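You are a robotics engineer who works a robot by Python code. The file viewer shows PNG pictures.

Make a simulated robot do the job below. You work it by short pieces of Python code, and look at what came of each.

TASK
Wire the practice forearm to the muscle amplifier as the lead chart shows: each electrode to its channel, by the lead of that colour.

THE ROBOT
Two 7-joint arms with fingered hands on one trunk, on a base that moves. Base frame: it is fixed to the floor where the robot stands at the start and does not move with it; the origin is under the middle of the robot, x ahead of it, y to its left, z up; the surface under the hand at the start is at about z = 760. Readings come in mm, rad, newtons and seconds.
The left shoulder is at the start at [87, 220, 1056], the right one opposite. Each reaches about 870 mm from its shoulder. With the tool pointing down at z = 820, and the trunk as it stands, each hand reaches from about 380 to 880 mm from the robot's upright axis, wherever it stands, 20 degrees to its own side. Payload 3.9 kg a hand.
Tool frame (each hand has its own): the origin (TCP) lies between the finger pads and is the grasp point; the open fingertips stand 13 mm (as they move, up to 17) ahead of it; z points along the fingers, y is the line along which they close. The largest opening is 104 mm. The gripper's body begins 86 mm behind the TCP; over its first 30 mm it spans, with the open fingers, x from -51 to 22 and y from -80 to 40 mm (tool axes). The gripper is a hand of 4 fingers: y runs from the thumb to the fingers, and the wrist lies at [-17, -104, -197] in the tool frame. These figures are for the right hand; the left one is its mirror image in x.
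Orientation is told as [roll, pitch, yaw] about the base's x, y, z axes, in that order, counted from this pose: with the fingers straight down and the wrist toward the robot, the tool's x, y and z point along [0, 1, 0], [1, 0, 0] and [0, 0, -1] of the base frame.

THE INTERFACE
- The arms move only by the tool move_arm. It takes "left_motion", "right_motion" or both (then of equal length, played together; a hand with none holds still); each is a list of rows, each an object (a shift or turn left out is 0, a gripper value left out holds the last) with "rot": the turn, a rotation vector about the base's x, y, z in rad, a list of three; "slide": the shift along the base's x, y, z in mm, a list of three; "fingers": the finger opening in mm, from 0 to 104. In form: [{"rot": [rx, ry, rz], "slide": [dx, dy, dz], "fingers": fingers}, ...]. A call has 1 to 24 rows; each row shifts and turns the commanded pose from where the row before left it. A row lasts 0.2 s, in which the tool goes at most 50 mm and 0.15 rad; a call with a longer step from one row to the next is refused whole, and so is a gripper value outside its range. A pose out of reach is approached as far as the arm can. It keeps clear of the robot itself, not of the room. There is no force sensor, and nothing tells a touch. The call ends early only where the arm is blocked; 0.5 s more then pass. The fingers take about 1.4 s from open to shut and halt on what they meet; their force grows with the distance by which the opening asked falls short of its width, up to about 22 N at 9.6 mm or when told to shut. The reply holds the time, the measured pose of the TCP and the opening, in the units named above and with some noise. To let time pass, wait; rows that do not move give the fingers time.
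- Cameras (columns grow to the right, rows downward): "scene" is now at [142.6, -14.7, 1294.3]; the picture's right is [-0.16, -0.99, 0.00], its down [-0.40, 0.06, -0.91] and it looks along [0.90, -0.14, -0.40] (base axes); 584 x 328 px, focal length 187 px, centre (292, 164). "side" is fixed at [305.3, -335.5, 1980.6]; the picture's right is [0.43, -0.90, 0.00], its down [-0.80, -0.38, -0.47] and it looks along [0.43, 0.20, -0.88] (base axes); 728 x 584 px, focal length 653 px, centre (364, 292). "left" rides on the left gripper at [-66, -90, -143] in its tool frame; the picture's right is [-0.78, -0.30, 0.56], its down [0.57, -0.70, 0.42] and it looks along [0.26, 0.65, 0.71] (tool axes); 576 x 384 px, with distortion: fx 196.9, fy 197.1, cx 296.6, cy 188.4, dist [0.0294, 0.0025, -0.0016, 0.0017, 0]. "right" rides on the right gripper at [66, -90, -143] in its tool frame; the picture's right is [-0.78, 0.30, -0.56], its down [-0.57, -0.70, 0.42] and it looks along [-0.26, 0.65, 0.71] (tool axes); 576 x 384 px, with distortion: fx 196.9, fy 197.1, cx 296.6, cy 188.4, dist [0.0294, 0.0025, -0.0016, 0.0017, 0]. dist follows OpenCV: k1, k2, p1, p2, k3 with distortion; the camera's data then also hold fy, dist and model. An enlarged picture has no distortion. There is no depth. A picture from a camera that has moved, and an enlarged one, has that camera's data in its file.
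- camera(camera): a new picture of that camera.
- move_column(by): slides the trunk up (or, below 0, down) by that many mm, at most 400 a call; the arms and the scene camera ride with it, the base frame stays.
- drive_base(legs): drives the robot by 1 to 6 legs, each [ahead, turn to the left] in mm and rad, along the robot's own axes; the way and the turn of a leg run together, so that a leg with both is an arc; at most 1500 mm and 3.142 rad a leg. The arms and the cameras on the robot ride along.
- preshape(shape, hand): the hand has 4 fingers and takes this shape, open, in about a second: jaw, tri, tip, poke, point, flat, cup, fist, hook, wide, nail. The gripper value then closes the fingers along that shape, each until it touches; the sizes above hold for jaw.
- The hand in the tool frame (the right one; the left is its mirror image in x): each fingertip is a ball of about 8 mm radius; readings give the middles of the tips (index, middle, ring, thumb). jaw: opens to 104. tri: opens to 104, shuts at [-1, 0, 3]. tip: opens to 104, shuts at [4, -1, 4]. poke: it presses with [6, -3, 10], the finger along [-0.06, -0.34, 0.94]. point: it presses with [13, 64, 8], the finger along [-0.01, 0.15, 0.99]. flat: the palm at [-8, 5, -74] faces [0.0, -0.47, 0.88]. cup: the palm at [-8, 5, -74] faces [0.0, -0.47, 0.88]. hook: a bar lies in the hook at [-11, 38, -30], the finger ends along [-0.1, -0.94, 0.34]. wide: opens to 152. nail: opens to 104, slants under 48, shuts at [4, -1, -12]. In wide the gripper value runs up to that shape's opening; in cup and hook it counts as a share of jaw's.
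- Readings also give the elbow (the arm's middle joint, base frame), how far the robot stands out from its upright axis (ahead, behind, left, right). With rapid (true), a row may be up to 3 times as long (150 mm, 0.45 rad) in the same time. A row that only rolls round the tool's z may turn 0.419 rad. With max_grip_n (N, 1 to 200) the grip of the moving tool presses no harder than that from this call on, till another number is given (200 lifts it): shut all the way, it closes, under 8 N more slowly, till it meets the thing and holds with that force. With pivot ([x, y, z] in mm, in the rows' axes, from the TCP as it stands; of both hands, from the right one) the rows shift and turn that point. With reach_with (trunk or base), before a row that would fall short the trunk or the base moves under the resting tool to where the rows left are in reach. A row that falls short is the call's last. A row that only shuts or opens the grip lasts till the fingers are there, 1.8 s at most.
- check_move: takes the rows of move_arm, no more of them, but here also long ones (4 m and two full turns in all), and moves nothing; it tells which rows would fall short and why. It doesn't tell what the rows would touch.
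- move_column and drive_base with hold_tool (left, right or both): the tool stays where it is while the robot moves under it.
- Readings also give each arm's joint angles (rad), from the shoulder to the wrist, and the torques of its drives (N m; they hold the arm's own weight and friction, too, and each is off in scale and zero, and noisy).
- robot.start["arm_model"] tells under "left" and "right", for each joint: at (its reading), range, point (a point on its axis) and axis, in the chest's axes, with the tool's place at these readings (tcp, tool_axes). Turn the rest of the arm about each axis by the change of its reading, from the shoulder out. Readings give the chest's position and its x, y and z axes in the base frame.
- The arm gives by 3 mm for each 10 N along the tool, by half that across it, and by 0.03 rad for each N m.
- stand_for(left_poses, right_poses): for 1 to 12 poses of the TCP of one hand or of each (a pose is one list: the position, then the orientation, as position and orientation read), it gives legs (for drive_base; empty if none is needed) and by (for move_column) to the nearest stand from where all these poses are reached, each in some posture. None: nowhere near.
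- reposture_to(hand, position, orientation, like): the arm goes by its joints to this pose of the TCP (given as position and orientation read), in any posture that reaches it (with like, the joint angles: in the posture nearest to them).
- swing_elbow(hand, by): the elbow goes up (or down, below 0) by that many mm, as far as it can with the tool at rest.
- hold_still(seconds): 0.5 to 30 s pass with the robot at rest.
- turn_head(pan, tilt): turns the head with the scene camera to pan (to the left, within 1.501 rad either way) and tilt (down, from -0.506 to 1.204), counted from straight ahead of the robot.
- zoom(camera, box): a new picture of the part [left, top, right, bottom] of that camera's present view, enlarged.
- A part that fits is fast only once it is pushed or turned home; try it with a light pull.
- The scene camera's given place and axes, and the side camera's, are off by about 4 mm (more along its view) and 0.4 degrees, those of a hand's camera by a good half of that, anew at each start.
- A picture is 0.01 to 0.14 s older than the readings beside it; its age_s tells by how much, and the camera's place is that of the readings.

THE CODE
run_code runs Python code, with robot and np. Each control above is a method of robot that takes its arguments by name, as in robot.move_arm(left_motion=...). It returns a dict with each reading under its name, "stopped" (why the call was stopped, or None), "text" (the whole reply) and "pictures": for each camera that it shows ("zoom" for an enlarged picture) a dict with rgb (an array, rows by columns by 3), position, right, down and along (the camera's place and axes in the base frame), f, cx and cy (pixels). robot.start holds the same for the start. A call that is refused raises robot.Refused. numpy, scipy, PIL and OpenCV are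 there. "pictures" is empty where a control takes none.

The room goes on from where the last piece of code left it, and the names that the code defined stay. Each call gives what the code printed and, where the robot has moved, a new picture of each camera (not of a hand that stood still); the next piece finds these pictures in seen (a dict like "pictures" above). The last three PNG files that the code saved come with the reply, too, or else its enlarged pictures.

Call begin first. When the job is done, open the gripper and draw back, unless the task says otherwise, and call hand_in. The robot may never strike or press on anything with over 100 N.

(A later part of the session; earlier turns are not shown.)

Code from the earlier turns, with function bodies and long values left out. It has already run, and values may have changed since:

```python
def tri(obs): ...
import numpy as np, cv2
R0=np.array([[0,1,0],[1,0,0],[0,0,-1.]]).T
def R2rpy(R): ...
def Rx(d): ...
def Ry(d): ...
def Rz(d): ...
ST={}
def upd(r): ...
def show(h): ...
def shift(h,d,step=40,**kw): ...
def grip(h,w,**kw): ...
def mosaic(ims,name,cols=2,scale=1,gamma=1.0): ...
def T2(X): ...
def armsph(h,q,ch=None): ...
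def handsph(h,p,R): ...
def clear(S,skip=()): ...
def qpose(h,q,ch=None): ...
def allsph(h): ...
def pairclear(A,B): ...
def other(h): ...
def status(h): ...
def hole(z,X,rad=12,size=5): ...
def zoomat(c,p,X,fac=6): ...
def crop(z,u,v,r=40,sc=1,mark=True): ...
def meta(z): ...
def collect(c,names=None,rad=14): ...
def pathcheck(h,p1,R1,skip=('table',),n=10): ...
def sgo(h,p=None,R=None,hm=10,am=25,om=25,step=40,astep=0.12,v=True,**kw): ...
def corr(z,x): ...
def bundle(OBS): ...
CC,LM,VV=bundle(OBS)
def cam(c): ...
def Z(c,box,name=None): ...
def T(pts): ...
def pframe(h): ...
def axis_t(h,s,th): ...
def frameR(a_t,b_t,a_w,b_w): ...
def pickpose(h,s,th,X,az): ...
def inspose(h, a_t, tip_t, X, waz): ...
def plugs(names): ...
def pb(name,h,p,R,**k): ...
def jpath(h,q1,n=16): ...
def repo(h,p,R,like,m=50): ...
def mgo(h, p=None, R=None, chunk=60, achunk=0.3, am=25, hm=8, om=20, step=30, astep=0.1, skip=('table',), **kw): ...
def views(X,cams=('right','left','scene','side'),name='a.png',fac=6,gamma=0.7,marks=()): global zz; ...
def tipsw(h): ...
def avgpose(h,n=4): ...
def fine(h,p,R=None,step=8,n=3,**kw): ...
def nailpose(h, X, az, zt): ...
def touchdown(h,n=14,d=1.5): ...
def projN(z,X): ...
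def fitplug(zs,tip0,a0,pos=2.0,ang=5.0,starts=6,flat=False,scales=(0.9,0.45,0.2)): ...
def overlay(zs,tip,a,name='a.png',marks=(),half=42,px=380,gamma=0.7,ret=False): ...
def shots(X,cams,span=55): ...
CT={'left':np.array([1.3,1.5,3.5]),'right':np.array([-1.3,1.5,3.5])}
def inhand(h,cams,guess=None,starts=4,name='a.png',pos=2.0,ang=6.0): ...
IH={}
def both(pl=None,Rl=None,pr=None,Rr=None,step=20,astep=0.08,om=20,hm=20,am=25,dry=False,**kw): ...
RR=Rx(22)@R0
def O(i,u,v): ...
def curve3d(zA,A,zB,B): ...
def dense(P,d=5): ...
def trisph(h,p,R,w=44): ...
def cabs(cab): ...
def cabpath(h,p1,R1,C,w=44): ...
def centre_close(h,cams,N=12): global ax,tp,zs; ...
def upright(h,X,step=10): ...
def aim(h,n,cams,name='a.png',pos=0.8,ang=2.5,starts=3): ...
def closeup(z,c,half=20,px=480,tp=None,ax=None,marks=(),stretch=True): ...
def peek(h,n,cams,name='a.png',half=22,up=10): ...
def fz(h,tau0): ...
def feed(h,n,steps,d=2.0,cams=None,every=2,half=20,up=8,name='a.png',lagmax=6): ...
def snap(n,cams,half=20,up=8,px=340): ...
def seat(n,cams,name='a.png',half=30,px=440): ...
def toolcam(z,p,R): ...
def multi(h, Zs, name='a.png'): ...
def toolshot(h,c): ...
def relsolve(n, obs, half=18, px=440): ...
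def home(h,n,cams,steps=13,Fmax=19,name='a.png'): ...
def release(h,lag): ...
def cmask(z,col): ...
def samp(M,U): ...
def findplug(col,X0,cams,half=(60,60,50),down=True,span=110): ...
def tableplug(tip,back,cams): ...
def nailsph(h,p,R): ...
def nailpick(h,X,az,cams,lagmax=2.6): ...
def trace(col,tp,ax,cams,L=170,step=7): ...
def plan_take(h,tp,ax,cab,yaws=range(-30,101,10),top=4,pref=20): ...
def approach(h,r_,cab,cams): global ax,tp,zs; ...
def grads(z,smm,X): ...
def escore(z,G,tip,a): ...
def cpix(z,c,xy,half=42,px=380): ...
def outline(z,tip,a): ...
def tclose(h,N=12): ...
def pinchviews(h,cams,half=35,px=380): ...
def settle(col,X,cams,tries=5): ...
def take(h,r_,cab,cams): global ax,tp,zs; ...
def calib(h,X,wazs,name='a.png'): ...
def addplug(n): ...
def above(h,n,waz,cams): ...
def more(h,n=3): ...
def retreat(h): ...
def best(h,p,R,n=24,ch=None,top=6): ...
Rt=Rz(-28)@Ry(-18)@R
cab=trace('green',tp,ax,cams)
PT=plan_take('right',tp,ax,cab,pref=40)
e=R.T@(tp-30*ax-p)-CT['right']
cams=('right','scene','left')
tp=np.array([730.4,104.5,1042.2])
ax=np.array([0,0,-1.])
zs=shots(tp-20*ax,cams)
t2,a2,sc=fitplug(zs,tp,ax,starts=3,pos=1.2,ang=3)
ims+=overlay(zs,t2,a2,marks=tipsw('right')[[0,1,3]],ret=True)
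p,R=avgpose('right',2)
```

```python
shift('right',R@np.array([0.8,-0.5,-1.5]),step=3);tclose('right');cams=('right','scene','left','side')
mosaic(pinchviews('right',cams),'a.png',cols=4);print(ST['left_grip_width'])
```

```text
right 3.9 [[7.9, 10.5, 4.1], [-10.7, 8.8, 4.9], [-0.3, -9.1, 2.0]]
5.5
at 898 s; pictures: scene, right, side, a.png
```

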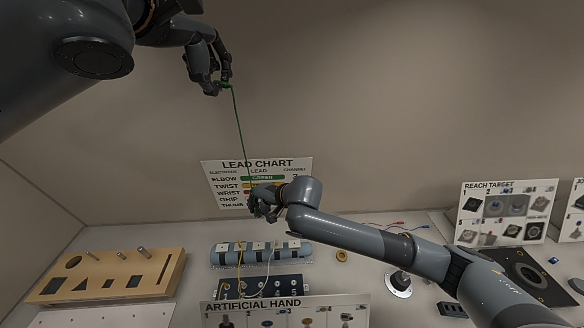

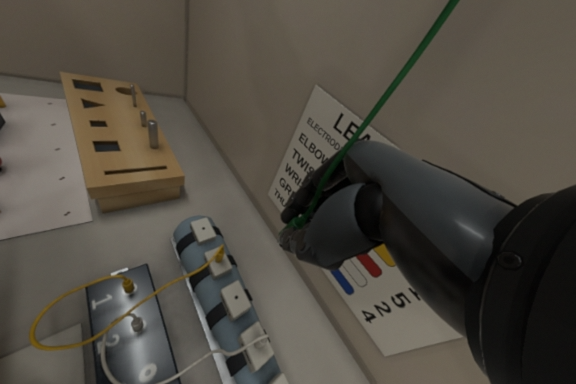

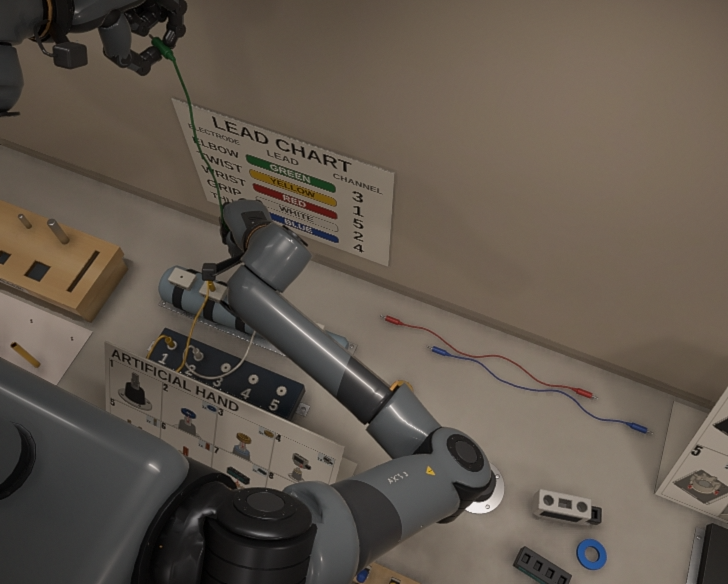

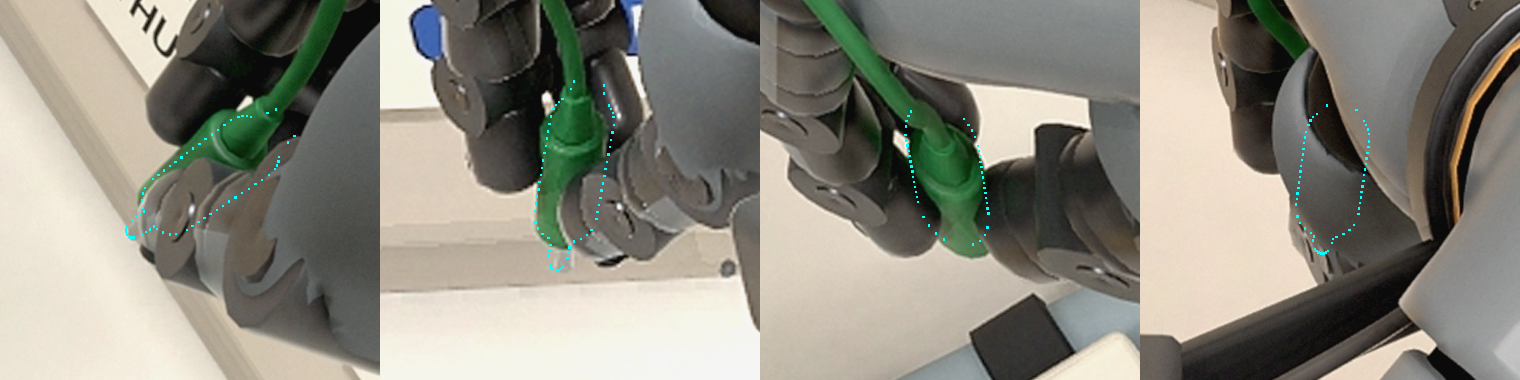

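```python
shift('left',[0,0,-25],step=8)
Rl_=Rz(10)@R0;Rr_=Rx(10)@R0
print(both(np.array([745,195,1375.]),Rt,np.array([735,5,1115.]),RR,step=12,astep=0.06))
print(both(np.array([745,220,1250.]),Rt,np.array([735,0,1250.]),Rr_,step=12,astep=0.06))
print(ST['left_grip_width'],ST['right_grip_width'])
views([740,110,1250],cams=('right','left','scene','side'),fac=2)
```

```text
left [746.1, 193.8, 1376.2] [ -6.9 -16.5  -4.8] w 5.5 q [0.62, 1.564, -0.063, 2.463, 1.267, -1.278, 1.093] elb [398.1, 500.1, 1385.0] chest [241.2, 0.3, 1350.8]
right [733.2, 5.0, 1115.5] [21.9  0.2  0.2] w 4.0 q [0.517, 0.653, -0.829, 2.283, 0.37, -1.435, 1.372] elb [478.7, -369.0, 1155.5] chest [241.2, 0.3, 1350.8]
clear (127.2, 'wall', 15, 'right') (97.7, 'card', 7, 'right') 192.5
True
left [741.4, 220.6, 1247.9] [ -6.6 -16.7  -5.1] w 5.7 q [0.279, 0.354, 0.017, 2.51, 0.396, -1.772, 0.377] elb [424.8, 318.0, 1099.3] chest [241.2, 0.4, 1350.5]
right [735.7, 0.6, 1249.9] [ 9.9  0.1 -0.2] w 4.0 q [0.942, 0.604, -0.716, 2.281, 0.7, -1.89, 1.384] elb [565.8, -329.5, 1235.9] chest [241.2, 0.4, 1350.5]
clear (129.3, 'wall', 2, 'left') (119.6, 'card', 6, 'right') 102.8
True
5.7 4.0
at 906 s; pictures: scene, right, left, side, a.png
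```

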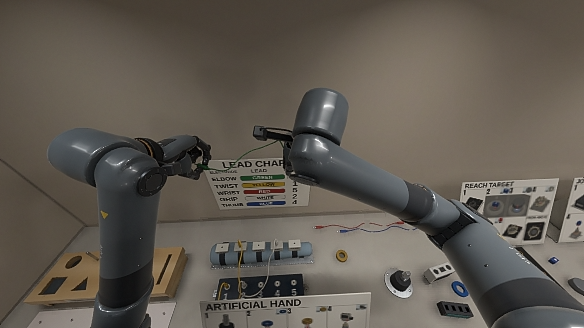

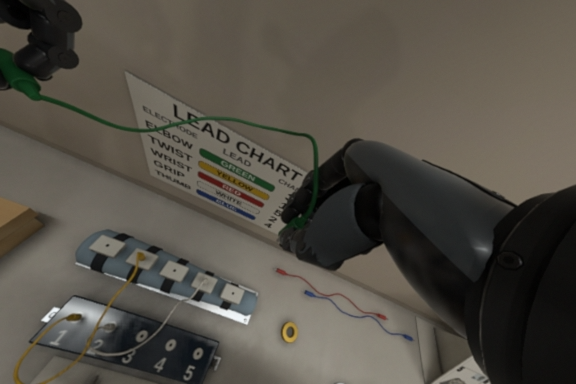

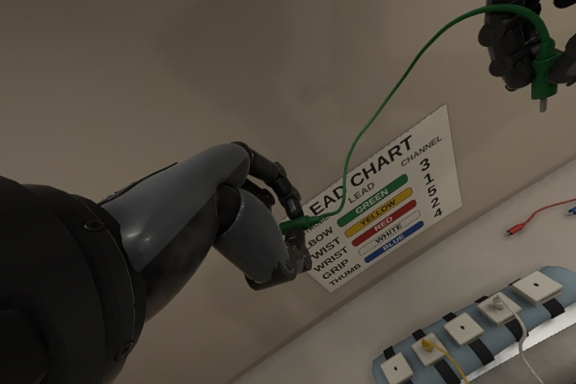

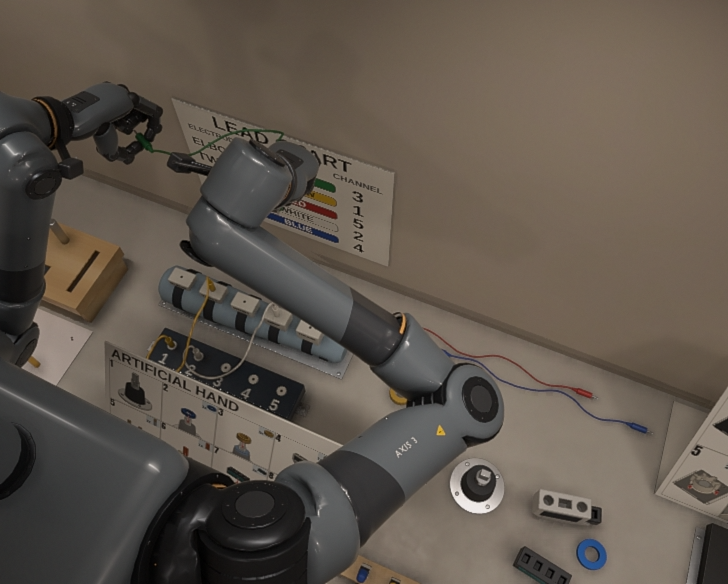

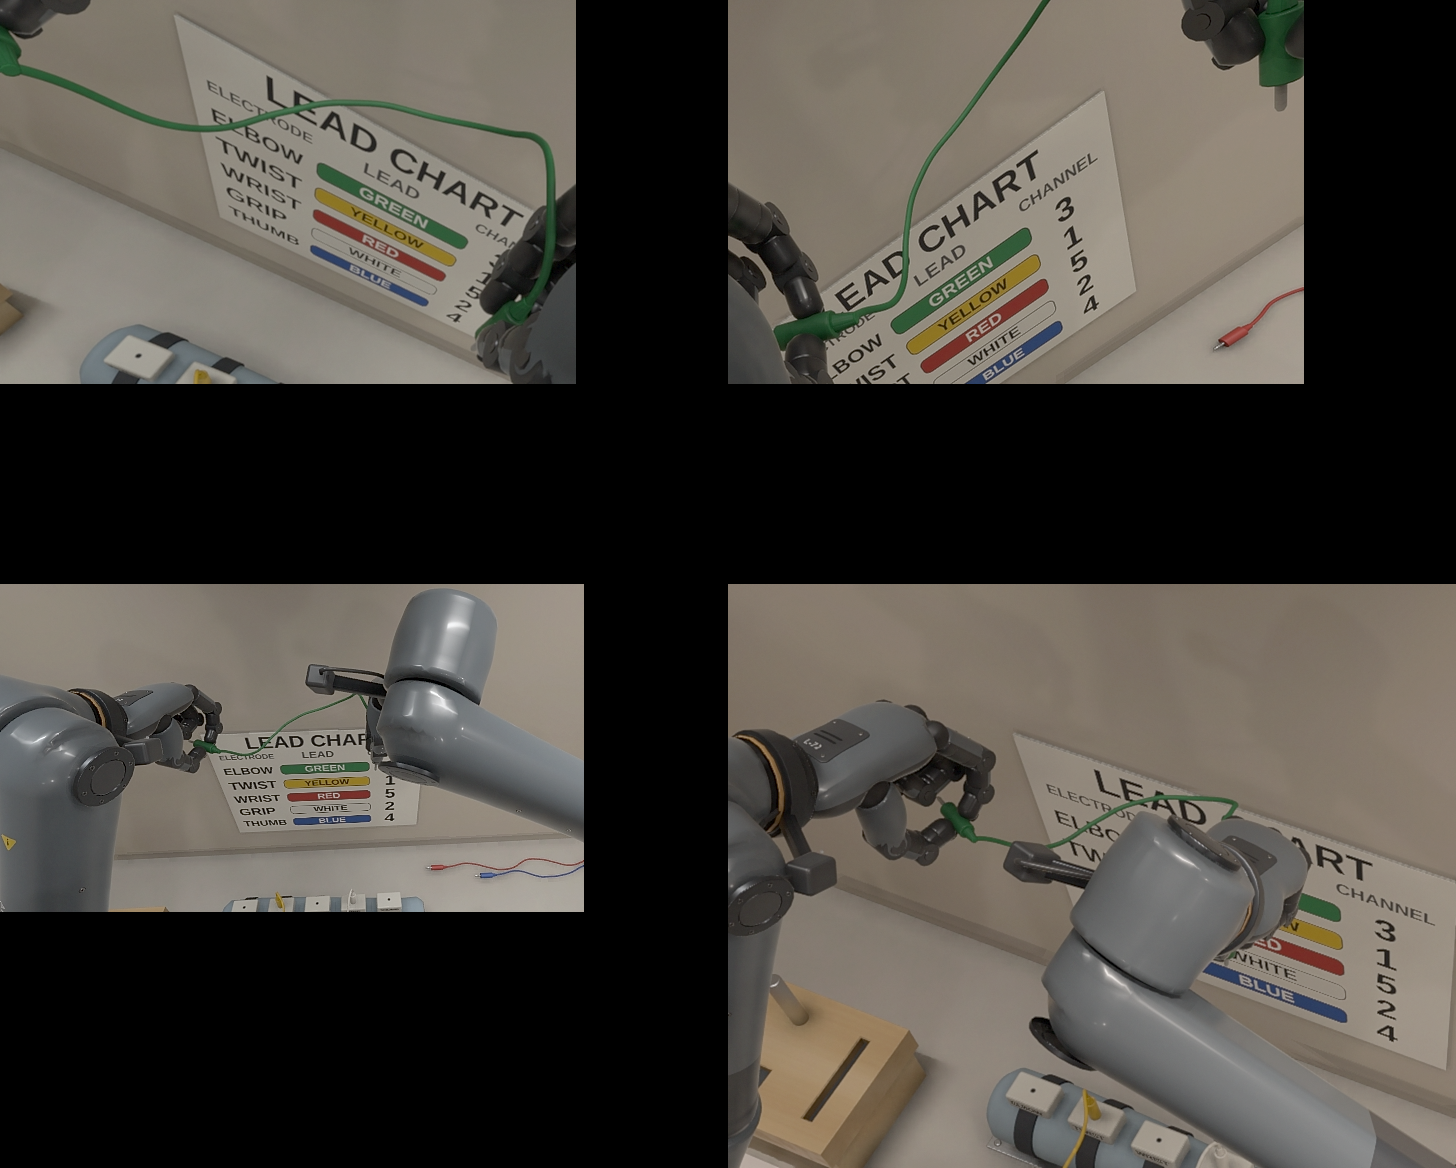

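```python
upd(robot.swing_elbow(hand='left',by=170));upd(robot.swing_elbow(hand='right',by=60));show('left');show('right')
Rl_=Rz(5)@R0;Rr_=Rz(20)@Rx(15)@R0
print(both(np.array([745,200,1135.]),Rl_,np.array([740,20,1380.]),Rr_,step=12,astep=0.06))
print(ST['left_grip_width'],ST['right_grip_width'])
views([740,110,1250],cams=('right','left','scene','side'),fac=2)
```

```text
left [741.7, 220.6, 1248.3] [ -6.6 -16.6  -5.1] w 5.7 q [0.283, 0.347, 0.019, 2.51, 0.393, -1.775, 0.372] elb [425.8, 316.8, 1097.8] chest [243.2, 0.6, 1350.5]
right [736.3, 0.1, 1249.7] [ 9.9  0.1 -0.2] w 4.0 q [1.08, 0.787, -0.833, 2.306, 0.855, -1.747, 1.517] elb [573.8, -361.2, 1291.5] chest [243.2, 0.6, 1350.5]
left [745.6, 200.0, 1135.9] [-0.1 -0.2  5.4] w 5.7 q [0.237, 0.36, -0.279, 2.311, 0.12, -1.836, 0.571] elb [410.7, 313.0, 1092.1] chest [241.0, 0.6, 1349.3]
right [738.2, 20.9, 1379.3] [15.  -0.3 20.4] w 4.0 q [1.26, 0.749, -0.541, 2.112, 1.25, -1.688, 1.147] elb [593.9, -343.2, 1341.5] chest [241.0, 0.6, 1349.3]
clear (118.6, 'wall', 2, 'left') (33.5, 'card', 5, 'left') 112.2
True
5.7 4.0
at 910 s; pictures: scene, right, left, side, a.png
```

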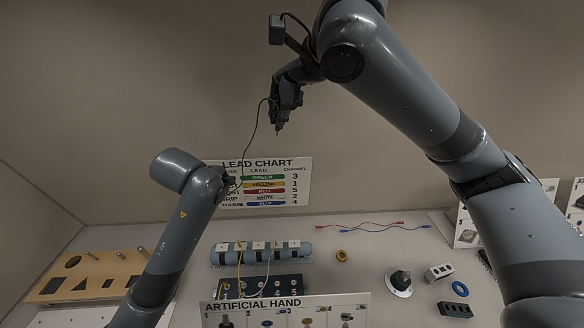

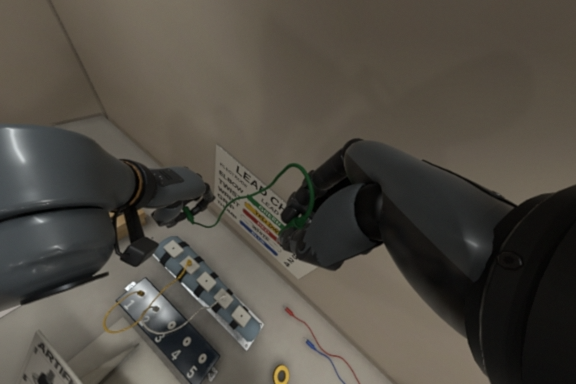

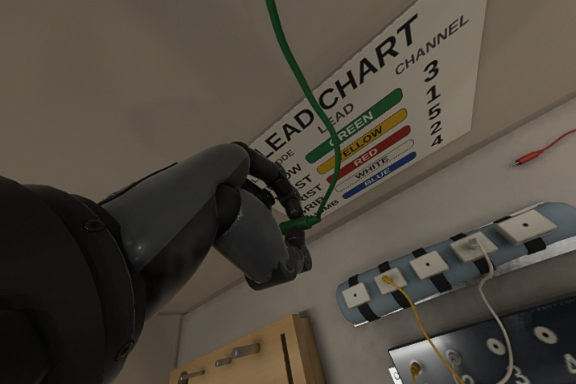

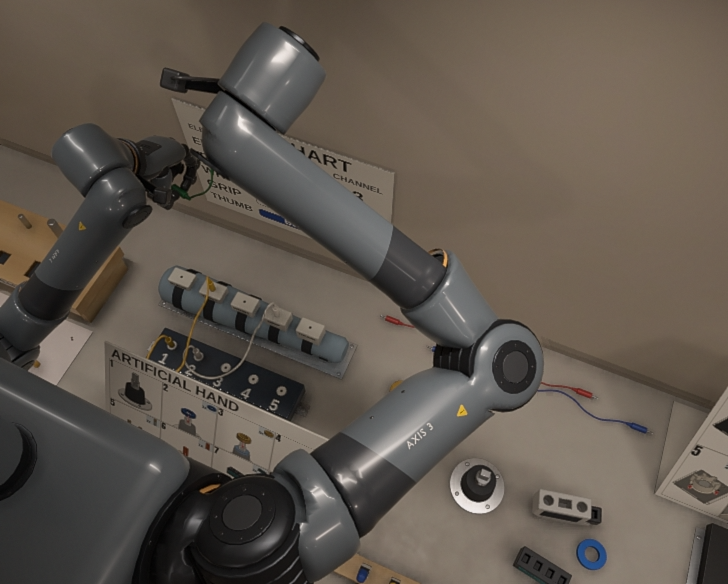

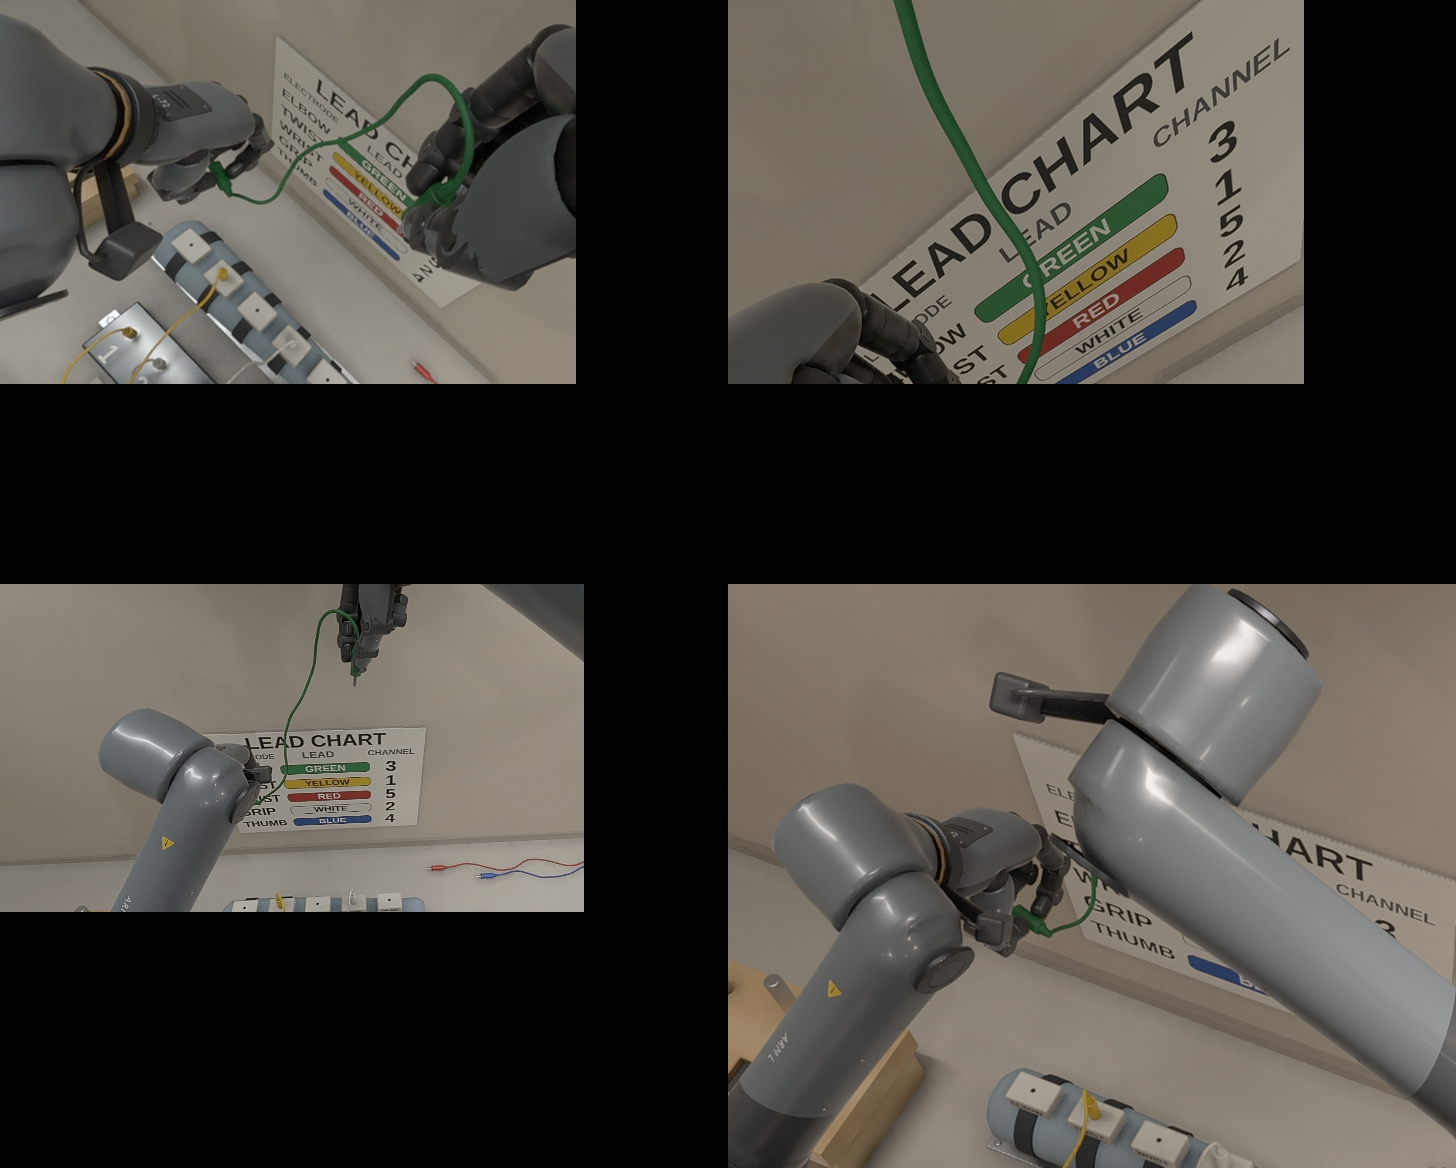

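```python
r=robot.swing_elbow(hand='left',by=130);upd(r);print(r['stopped']);show('left');status('left')
if ST['left_elbow'][2]>1150 if 'left_elbow' in ST else False:
    print(both(np.array([745,170,1125.]),Rl_,np.array([740,75,1410.]),Rr_,step=10,astep=0.06))
print(ST['left_grip_width'],ST['right_grip_width'],[k for k in ST if 'elbow' in k])
views([740,130,1230],cams=('right','left','scene','side'),fac=2)
```

```text
None
left [746.1, 199.1, 1134.4] [-0.2 -0.1  5.3] w 5.7 q [0.375, 1.049, -0.515, 2.396, 0.571, -1.564, 1.115] elb [422.6, 457.0, 1220.2] chest [241.4, -1.3, 1351.3]
left hand (117.6, 'wall', 2) arm (190.4, 'card', 9) other arm 125.6
left [744.3, 170.3, 1126.5] [-0.1 -0.1  4.9] w 5.7 q [0.433, 0.981, -0.616, 2.382, 0.504, -1.602, 1.155] elb [439.8, 442.6, 1212.1] chest [241.5, -0.8, 1351.3]
right [741.7, 75.5, 1410.5] [14.9 -0.1 19.9] w 4.0 q [1.428, 0.618, -0.621, 1.963, 1.225, -1.709, 1.204] elb [610.3, -293.0, 1375.4] chest [241.5, -0.8, 1351.3]
clear (116.9, 'wall', 15, 'right') (174.5, 'card', 8, 'left') 103.3
True
5.7 4.0 ['left_elbow', 'right_elbow']
at 913 s; pictures: scene, right, left, side, a.png
```

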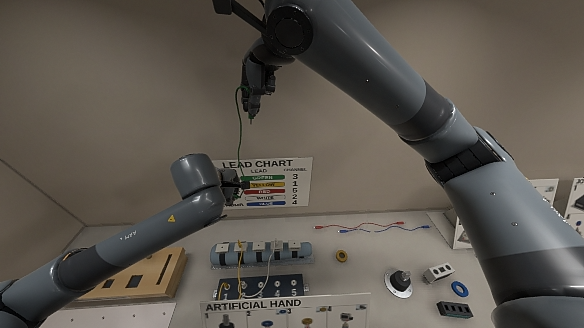

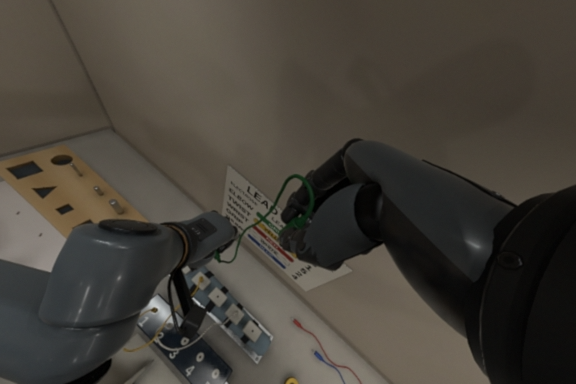

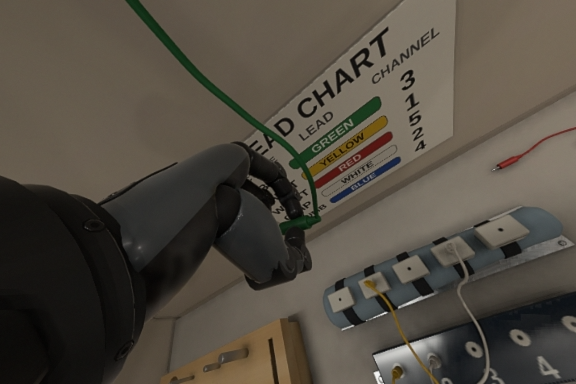

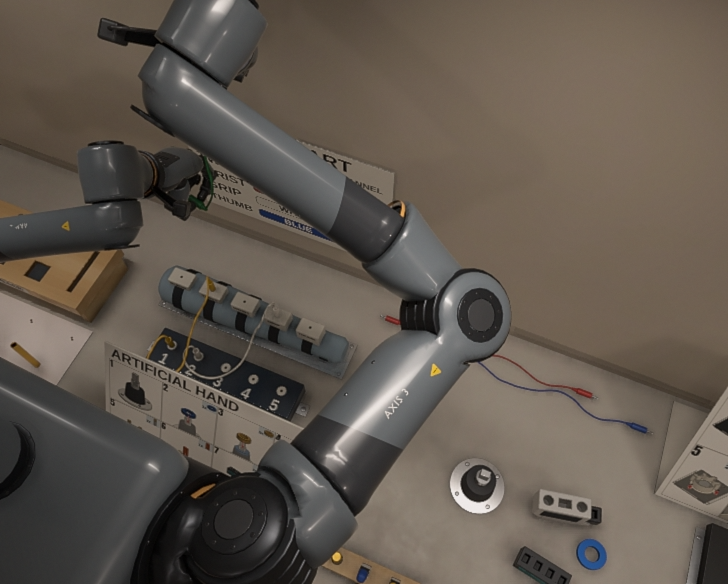

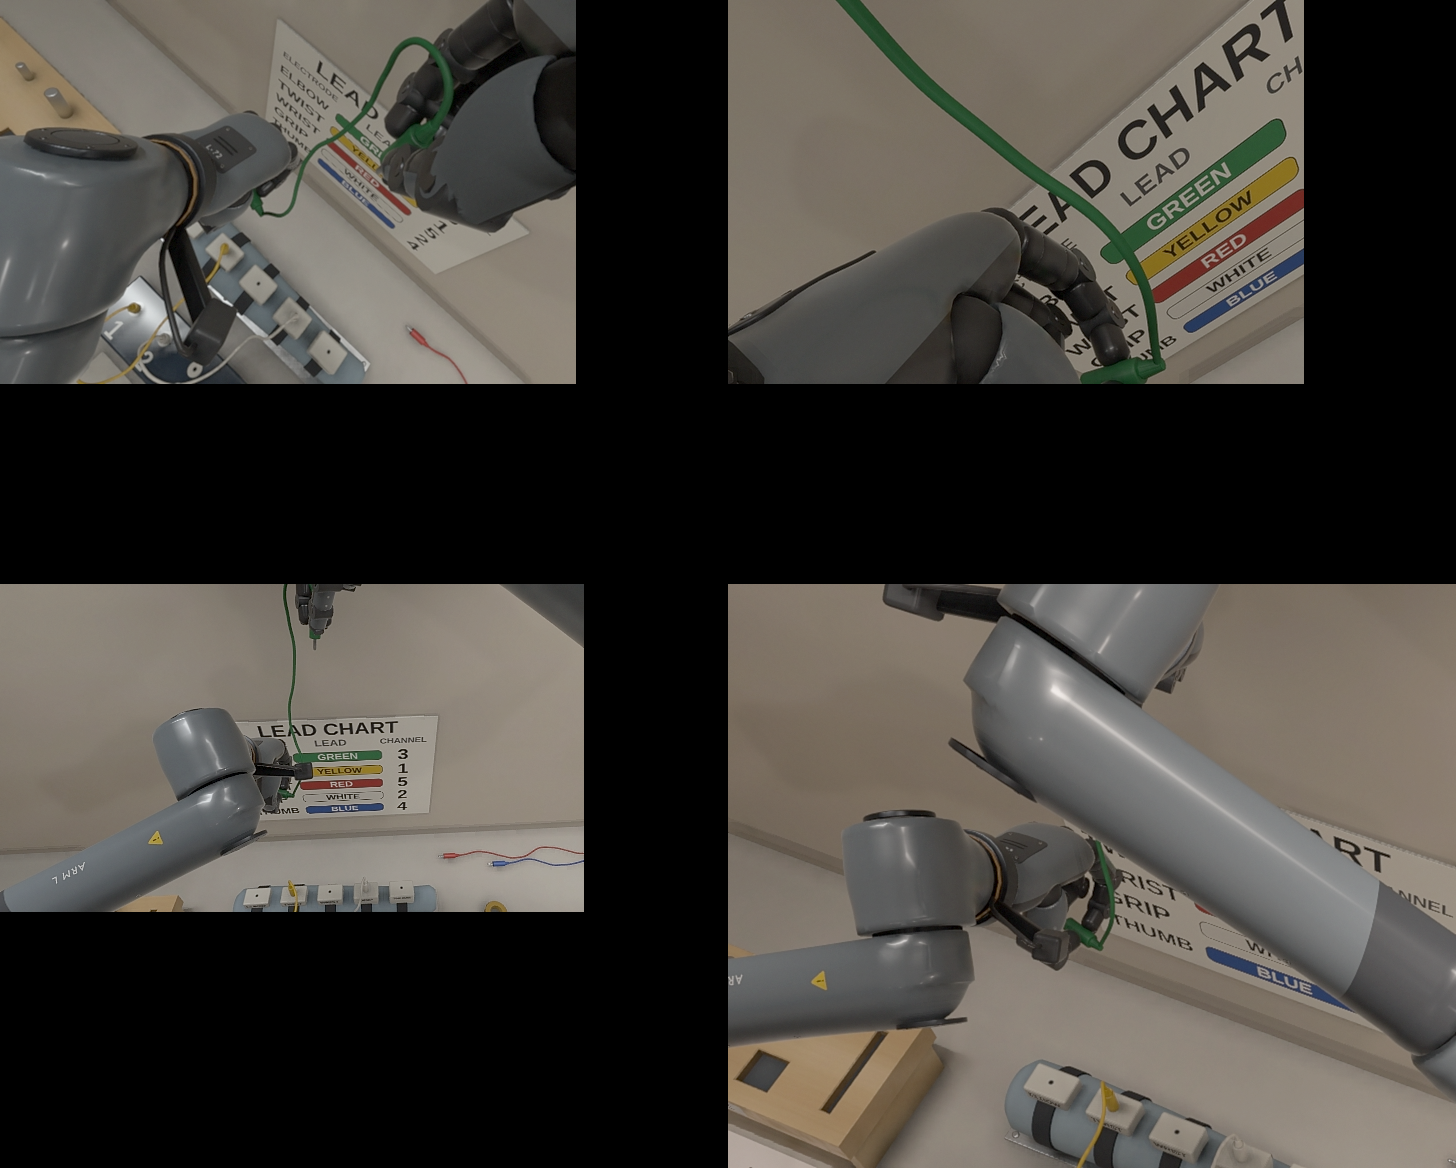

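```python
grip('left',40);upd(robot.hold_still(seconds=1));shift('left',[0,60,0],step=12);
mgo('left',np.array([740,290,1110.]),Rx(-22)@R0,chunk=120)
upd(robot.preshape(shape='tri',hand='left'));grip('left',44);upd(robot.hold_still(seconds=25));print(ST['right_grip_width'])
views([740,125,1110],cams=('right','left','scene','side'),fac=4)
```

```text
left [739.3, 288.4, 1109.2] [-21.7   0.3  -0.2] w 39.1 q [-0.154, 1.103, 0.059, 2.279, 1.072, -1.065, 0.705] elb [304.9, 482.7, 1220.8] chest [241.6, -0.7, 1349.9]
left hand (118.8, 'wall', 10) arm (222.7, 'card', 11) other arm 228.5
4.0
at 952 s; pictures: scene, left, side, a.png
```

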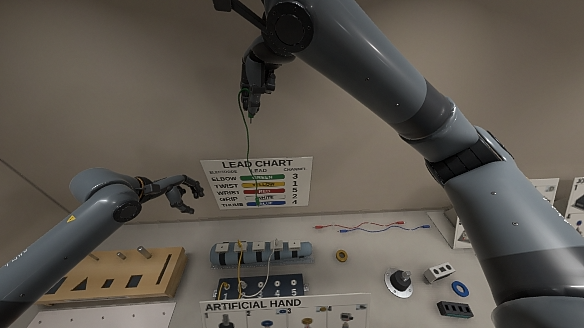

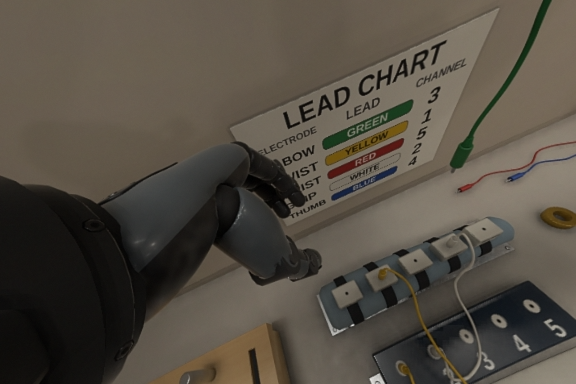

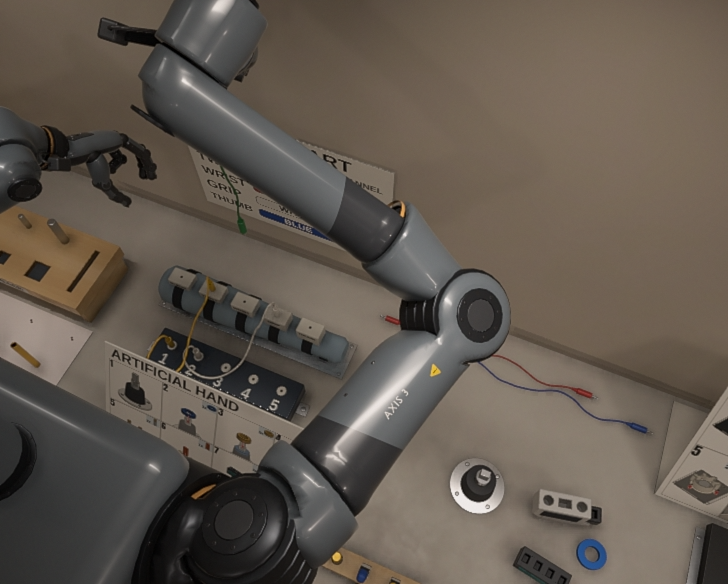

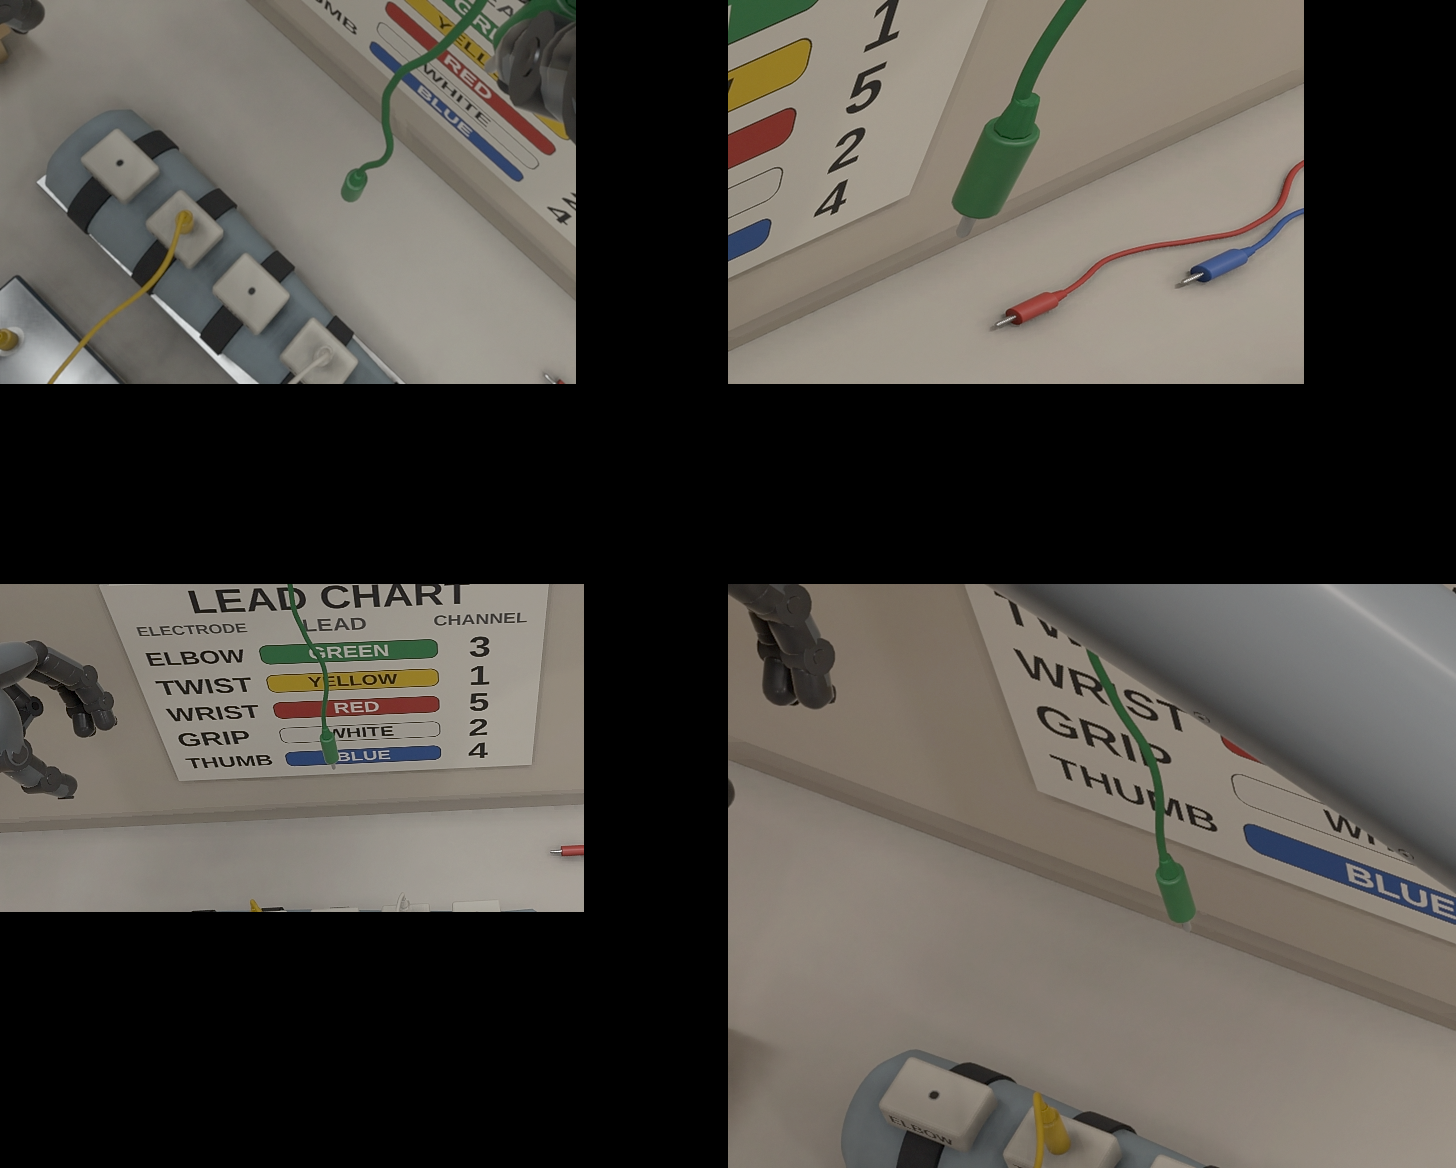

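```python
X,e=tri([O(1,995,170),O(3,1175,895),O(2,330,750)]);print(X,e)
settle('green',X,('side',))
cams=('left','scene','side');zs,tp,ax=findplug('green',X,cams,half=(25,25,25));cab=trace('green',tp,ax,cams);PT=plan_take('left',tp,ax,cab,pref=40)
```

```text
[ 760.4   102.09 1085.14] [3.42, 1.34, 2.45]
swing [3.32 7.26]
swing [0.13 0.05]
found green [ 763.59  101.84 1060.59] [ 0.01 -0.02 -1.  ] 50.5 [70, 88, 59]
score 6.2 cable 8.7 yaw 40 tx -15 ty -5 env 82 other 151 [-15.83  -6.07 -39.91] [ 0.64  0.72 -0.27] True
score 6.0 cable 9.0 yaw 30 tx -15 ty -5 env 88 other 149 [-16.03  -5.91 -29.89] [ 0.5   0.82 -0.27] True
score 6.0 cable 8.4 yaw 50 tx -15 ty -5 env 78 other 153 [-15.6   -6.2  -49.94] [ 0.76  0.6  -0.27] True
score 5.8 cable 9.1 yaw 20 tx -15 ty -5 env 96 other 146 [-16.21  -5.71 -19.88] [ 0.35  0.89 -0.28] True
at 979 s; pictures: scene, side, b.png
```

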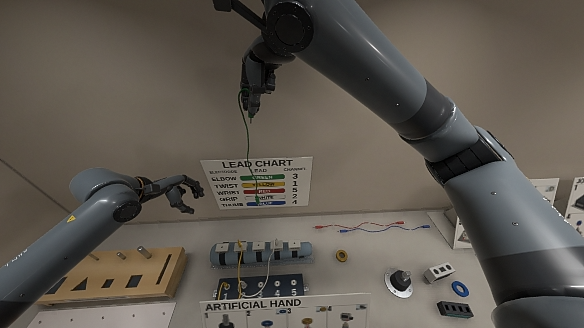

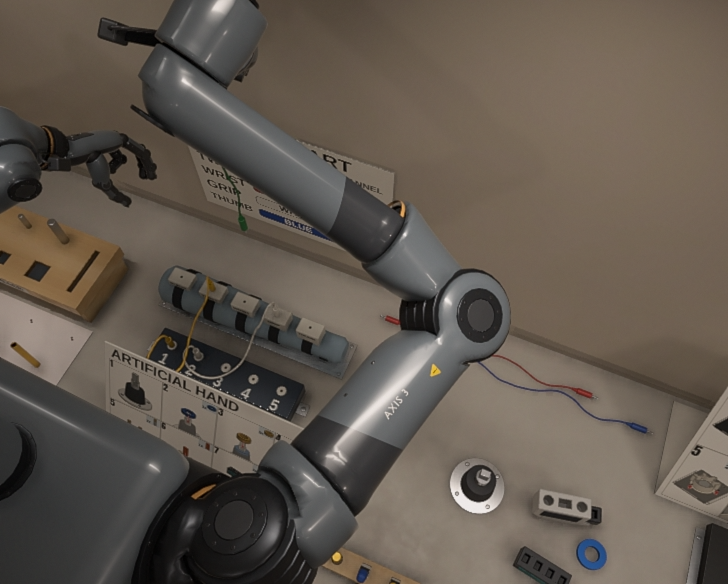

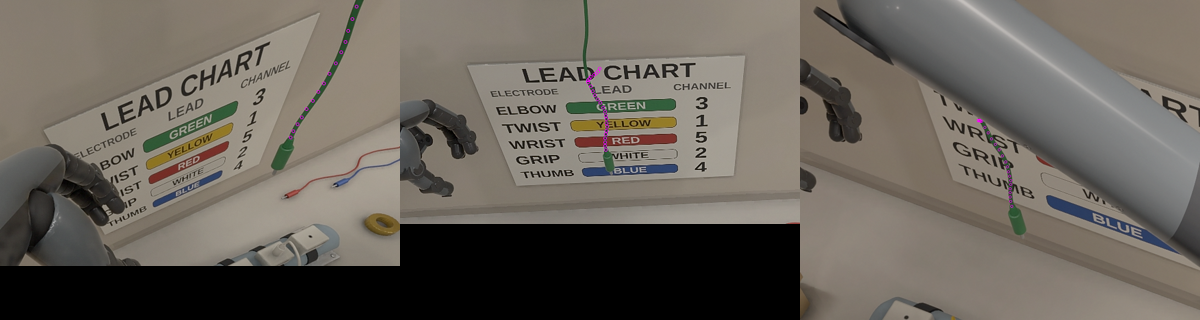

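```python
print(take('left',PT[0],cab,cams),ST['right_grip_width'])
```

```text
cable clearance on the way 67.1
left [811.6, 157.1, 1074.3] [-16.   -6.1 -39.6] w 43.9 q [0.421, 0.922, -0.421, 1.923, 1.314, -1.051, 0.023] elb [444.0, 436.3, 1197.4] chest [242.2, 0.4, 1350.5]
left hand (30.1, 'wall', 15) arm (114.8, 'wall', 14) other arm 163.8
[ 761.7   103.02 1060.26] [-0.   -0.01 -1.  ] [73, 75, 46]
[ 765.21  102.66 1058.67] [ 0.02 -0.02 -1.  ] [54, 73, 52] pinch point off [1.82 1.34 1.41] [ 0.27 -0.08  0.96]
left [761.0, 104.3, 1093.9] [-15.9  -6.1 -39.8] w 43.9 q [0.363, 0.925, -0.457, 2.159, 1.157, -1.063, 0.253] elb [430.6, 439.3, 1191.2] chest [242.3, 0.4, 1350.5]
again [1.89 1.28 1.39] [48, 80, 60]
again [-2.01 -0.   -2.55] [49, 79, 55]
again [0.88 1.15 1.27] [50, 85, 56]
left 2.3 [[-7.0, 9.9, 4.1], [11.6, 6.9, 3.8], [0.1, -9.7, 3.2]]
True 4.0
at 996 s; pictures: scene, left, side, a.png
```

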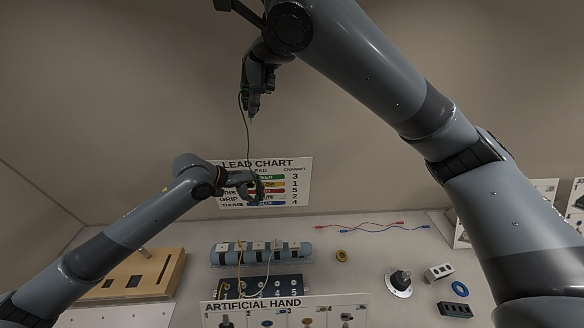

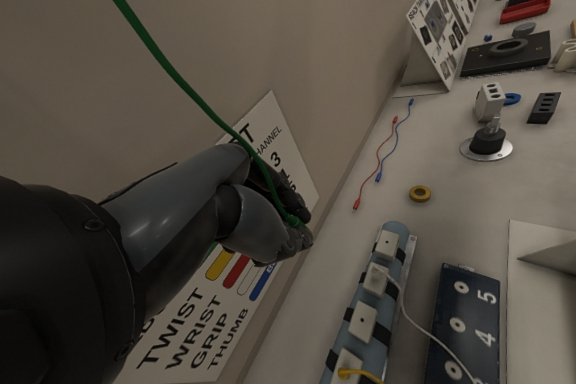

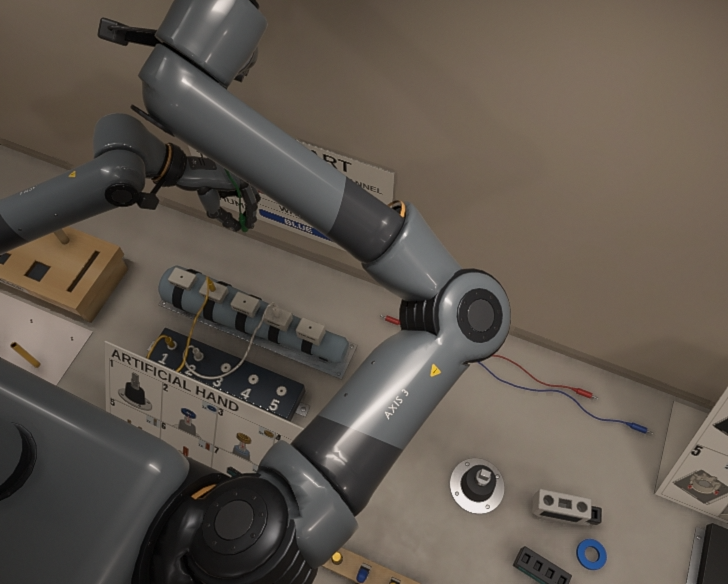

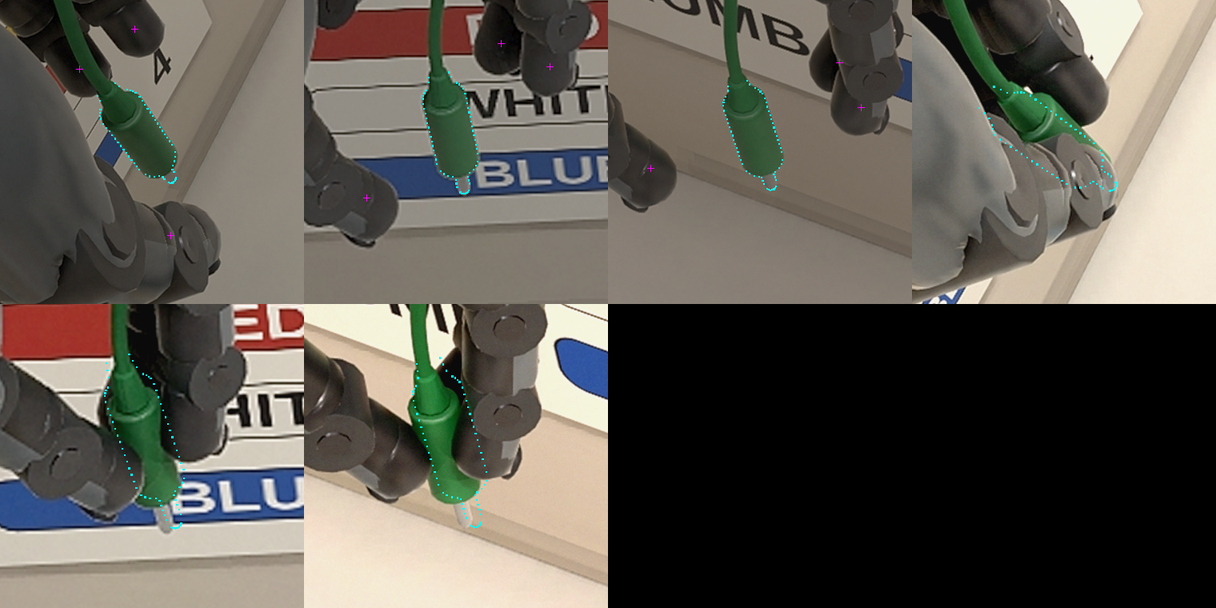

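```python
shift('right',[0,-10,-30],step=10)
t,a=IH['left'];pl,Rl=inspose('left',a,t,LM['elbow']+[10,0,160],75);print(pl,R2rpy(Rl))
RC=Rz(70)@Ry(-26)@R0
print(both(np.array([745,210,1090.]),None,np.array([745,10,1270.]),Rz(30)@Rx(10)@Ry(-10)@R0,step=14,astep=0.07))
print(both(pl,Rl,np.array([765,60,1070.]),RC,step=14,astep=0.07))
upd(robot.turn_head(pan=0.1,tilt=1.0));print(ST['left_grip_width'],ST['right_grip_width'])
views([740,170,1030],cams=('right','left','scene','side'),fac=2)
```

```text
[ 729.44  263.34 1052.35] [-0.03 -0.13 -1.67]
left [744.1, 210.9, 1090.9] [-16.1  -6.2 -39.6] w 2.3 q [0.127, 1.096, -0.178, 2.145, 1.452, -1.044, -0.026] elb [370.3, 476.0, 1221.3] chest [242.4, -0.7, 1350.9]
right [742.4, 11.4, 1270.6] [10.3 -9.7 28.2] w 4.0 q [0.944, 0.866, -0.682, 2.325, 0.93, -1.375, 0.988] elb [548.2, -392.1, 1277.7] chest [242.4, -0.7, 1350.9]
clear (81.8, 'wall', 15, 'left') (170.1, 'wall', 14, 'left') 134.5
True
left [729.6, 264.3, 1050.8] [ -1.4  -7.7 -96. ] w 2.9 q [0.332, 1.018, -0.234, 1.775, 1.831, -1.538, -1.197] elb [415.8, 458.2, 1214.3] chest [241.7, -0.1, 1350.7]
right [766.9, 58.7, 1069.0] [ -0.5 -26.1  70.2] w 3.9 q [0.73, 0.846, -1.028, 2.004, 1.121, -0.476, -0.091] elb [511.7, -399.1, 1217.5] chest [241.7, -0.1, 1350.7]
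clear (83.8, 'wall', 27, 'left') (99.6, 'wall', 14, 'left') 137.9
True
3.0 3.9
at 1004 s; pictures: scene, right, left, side, a.png
```

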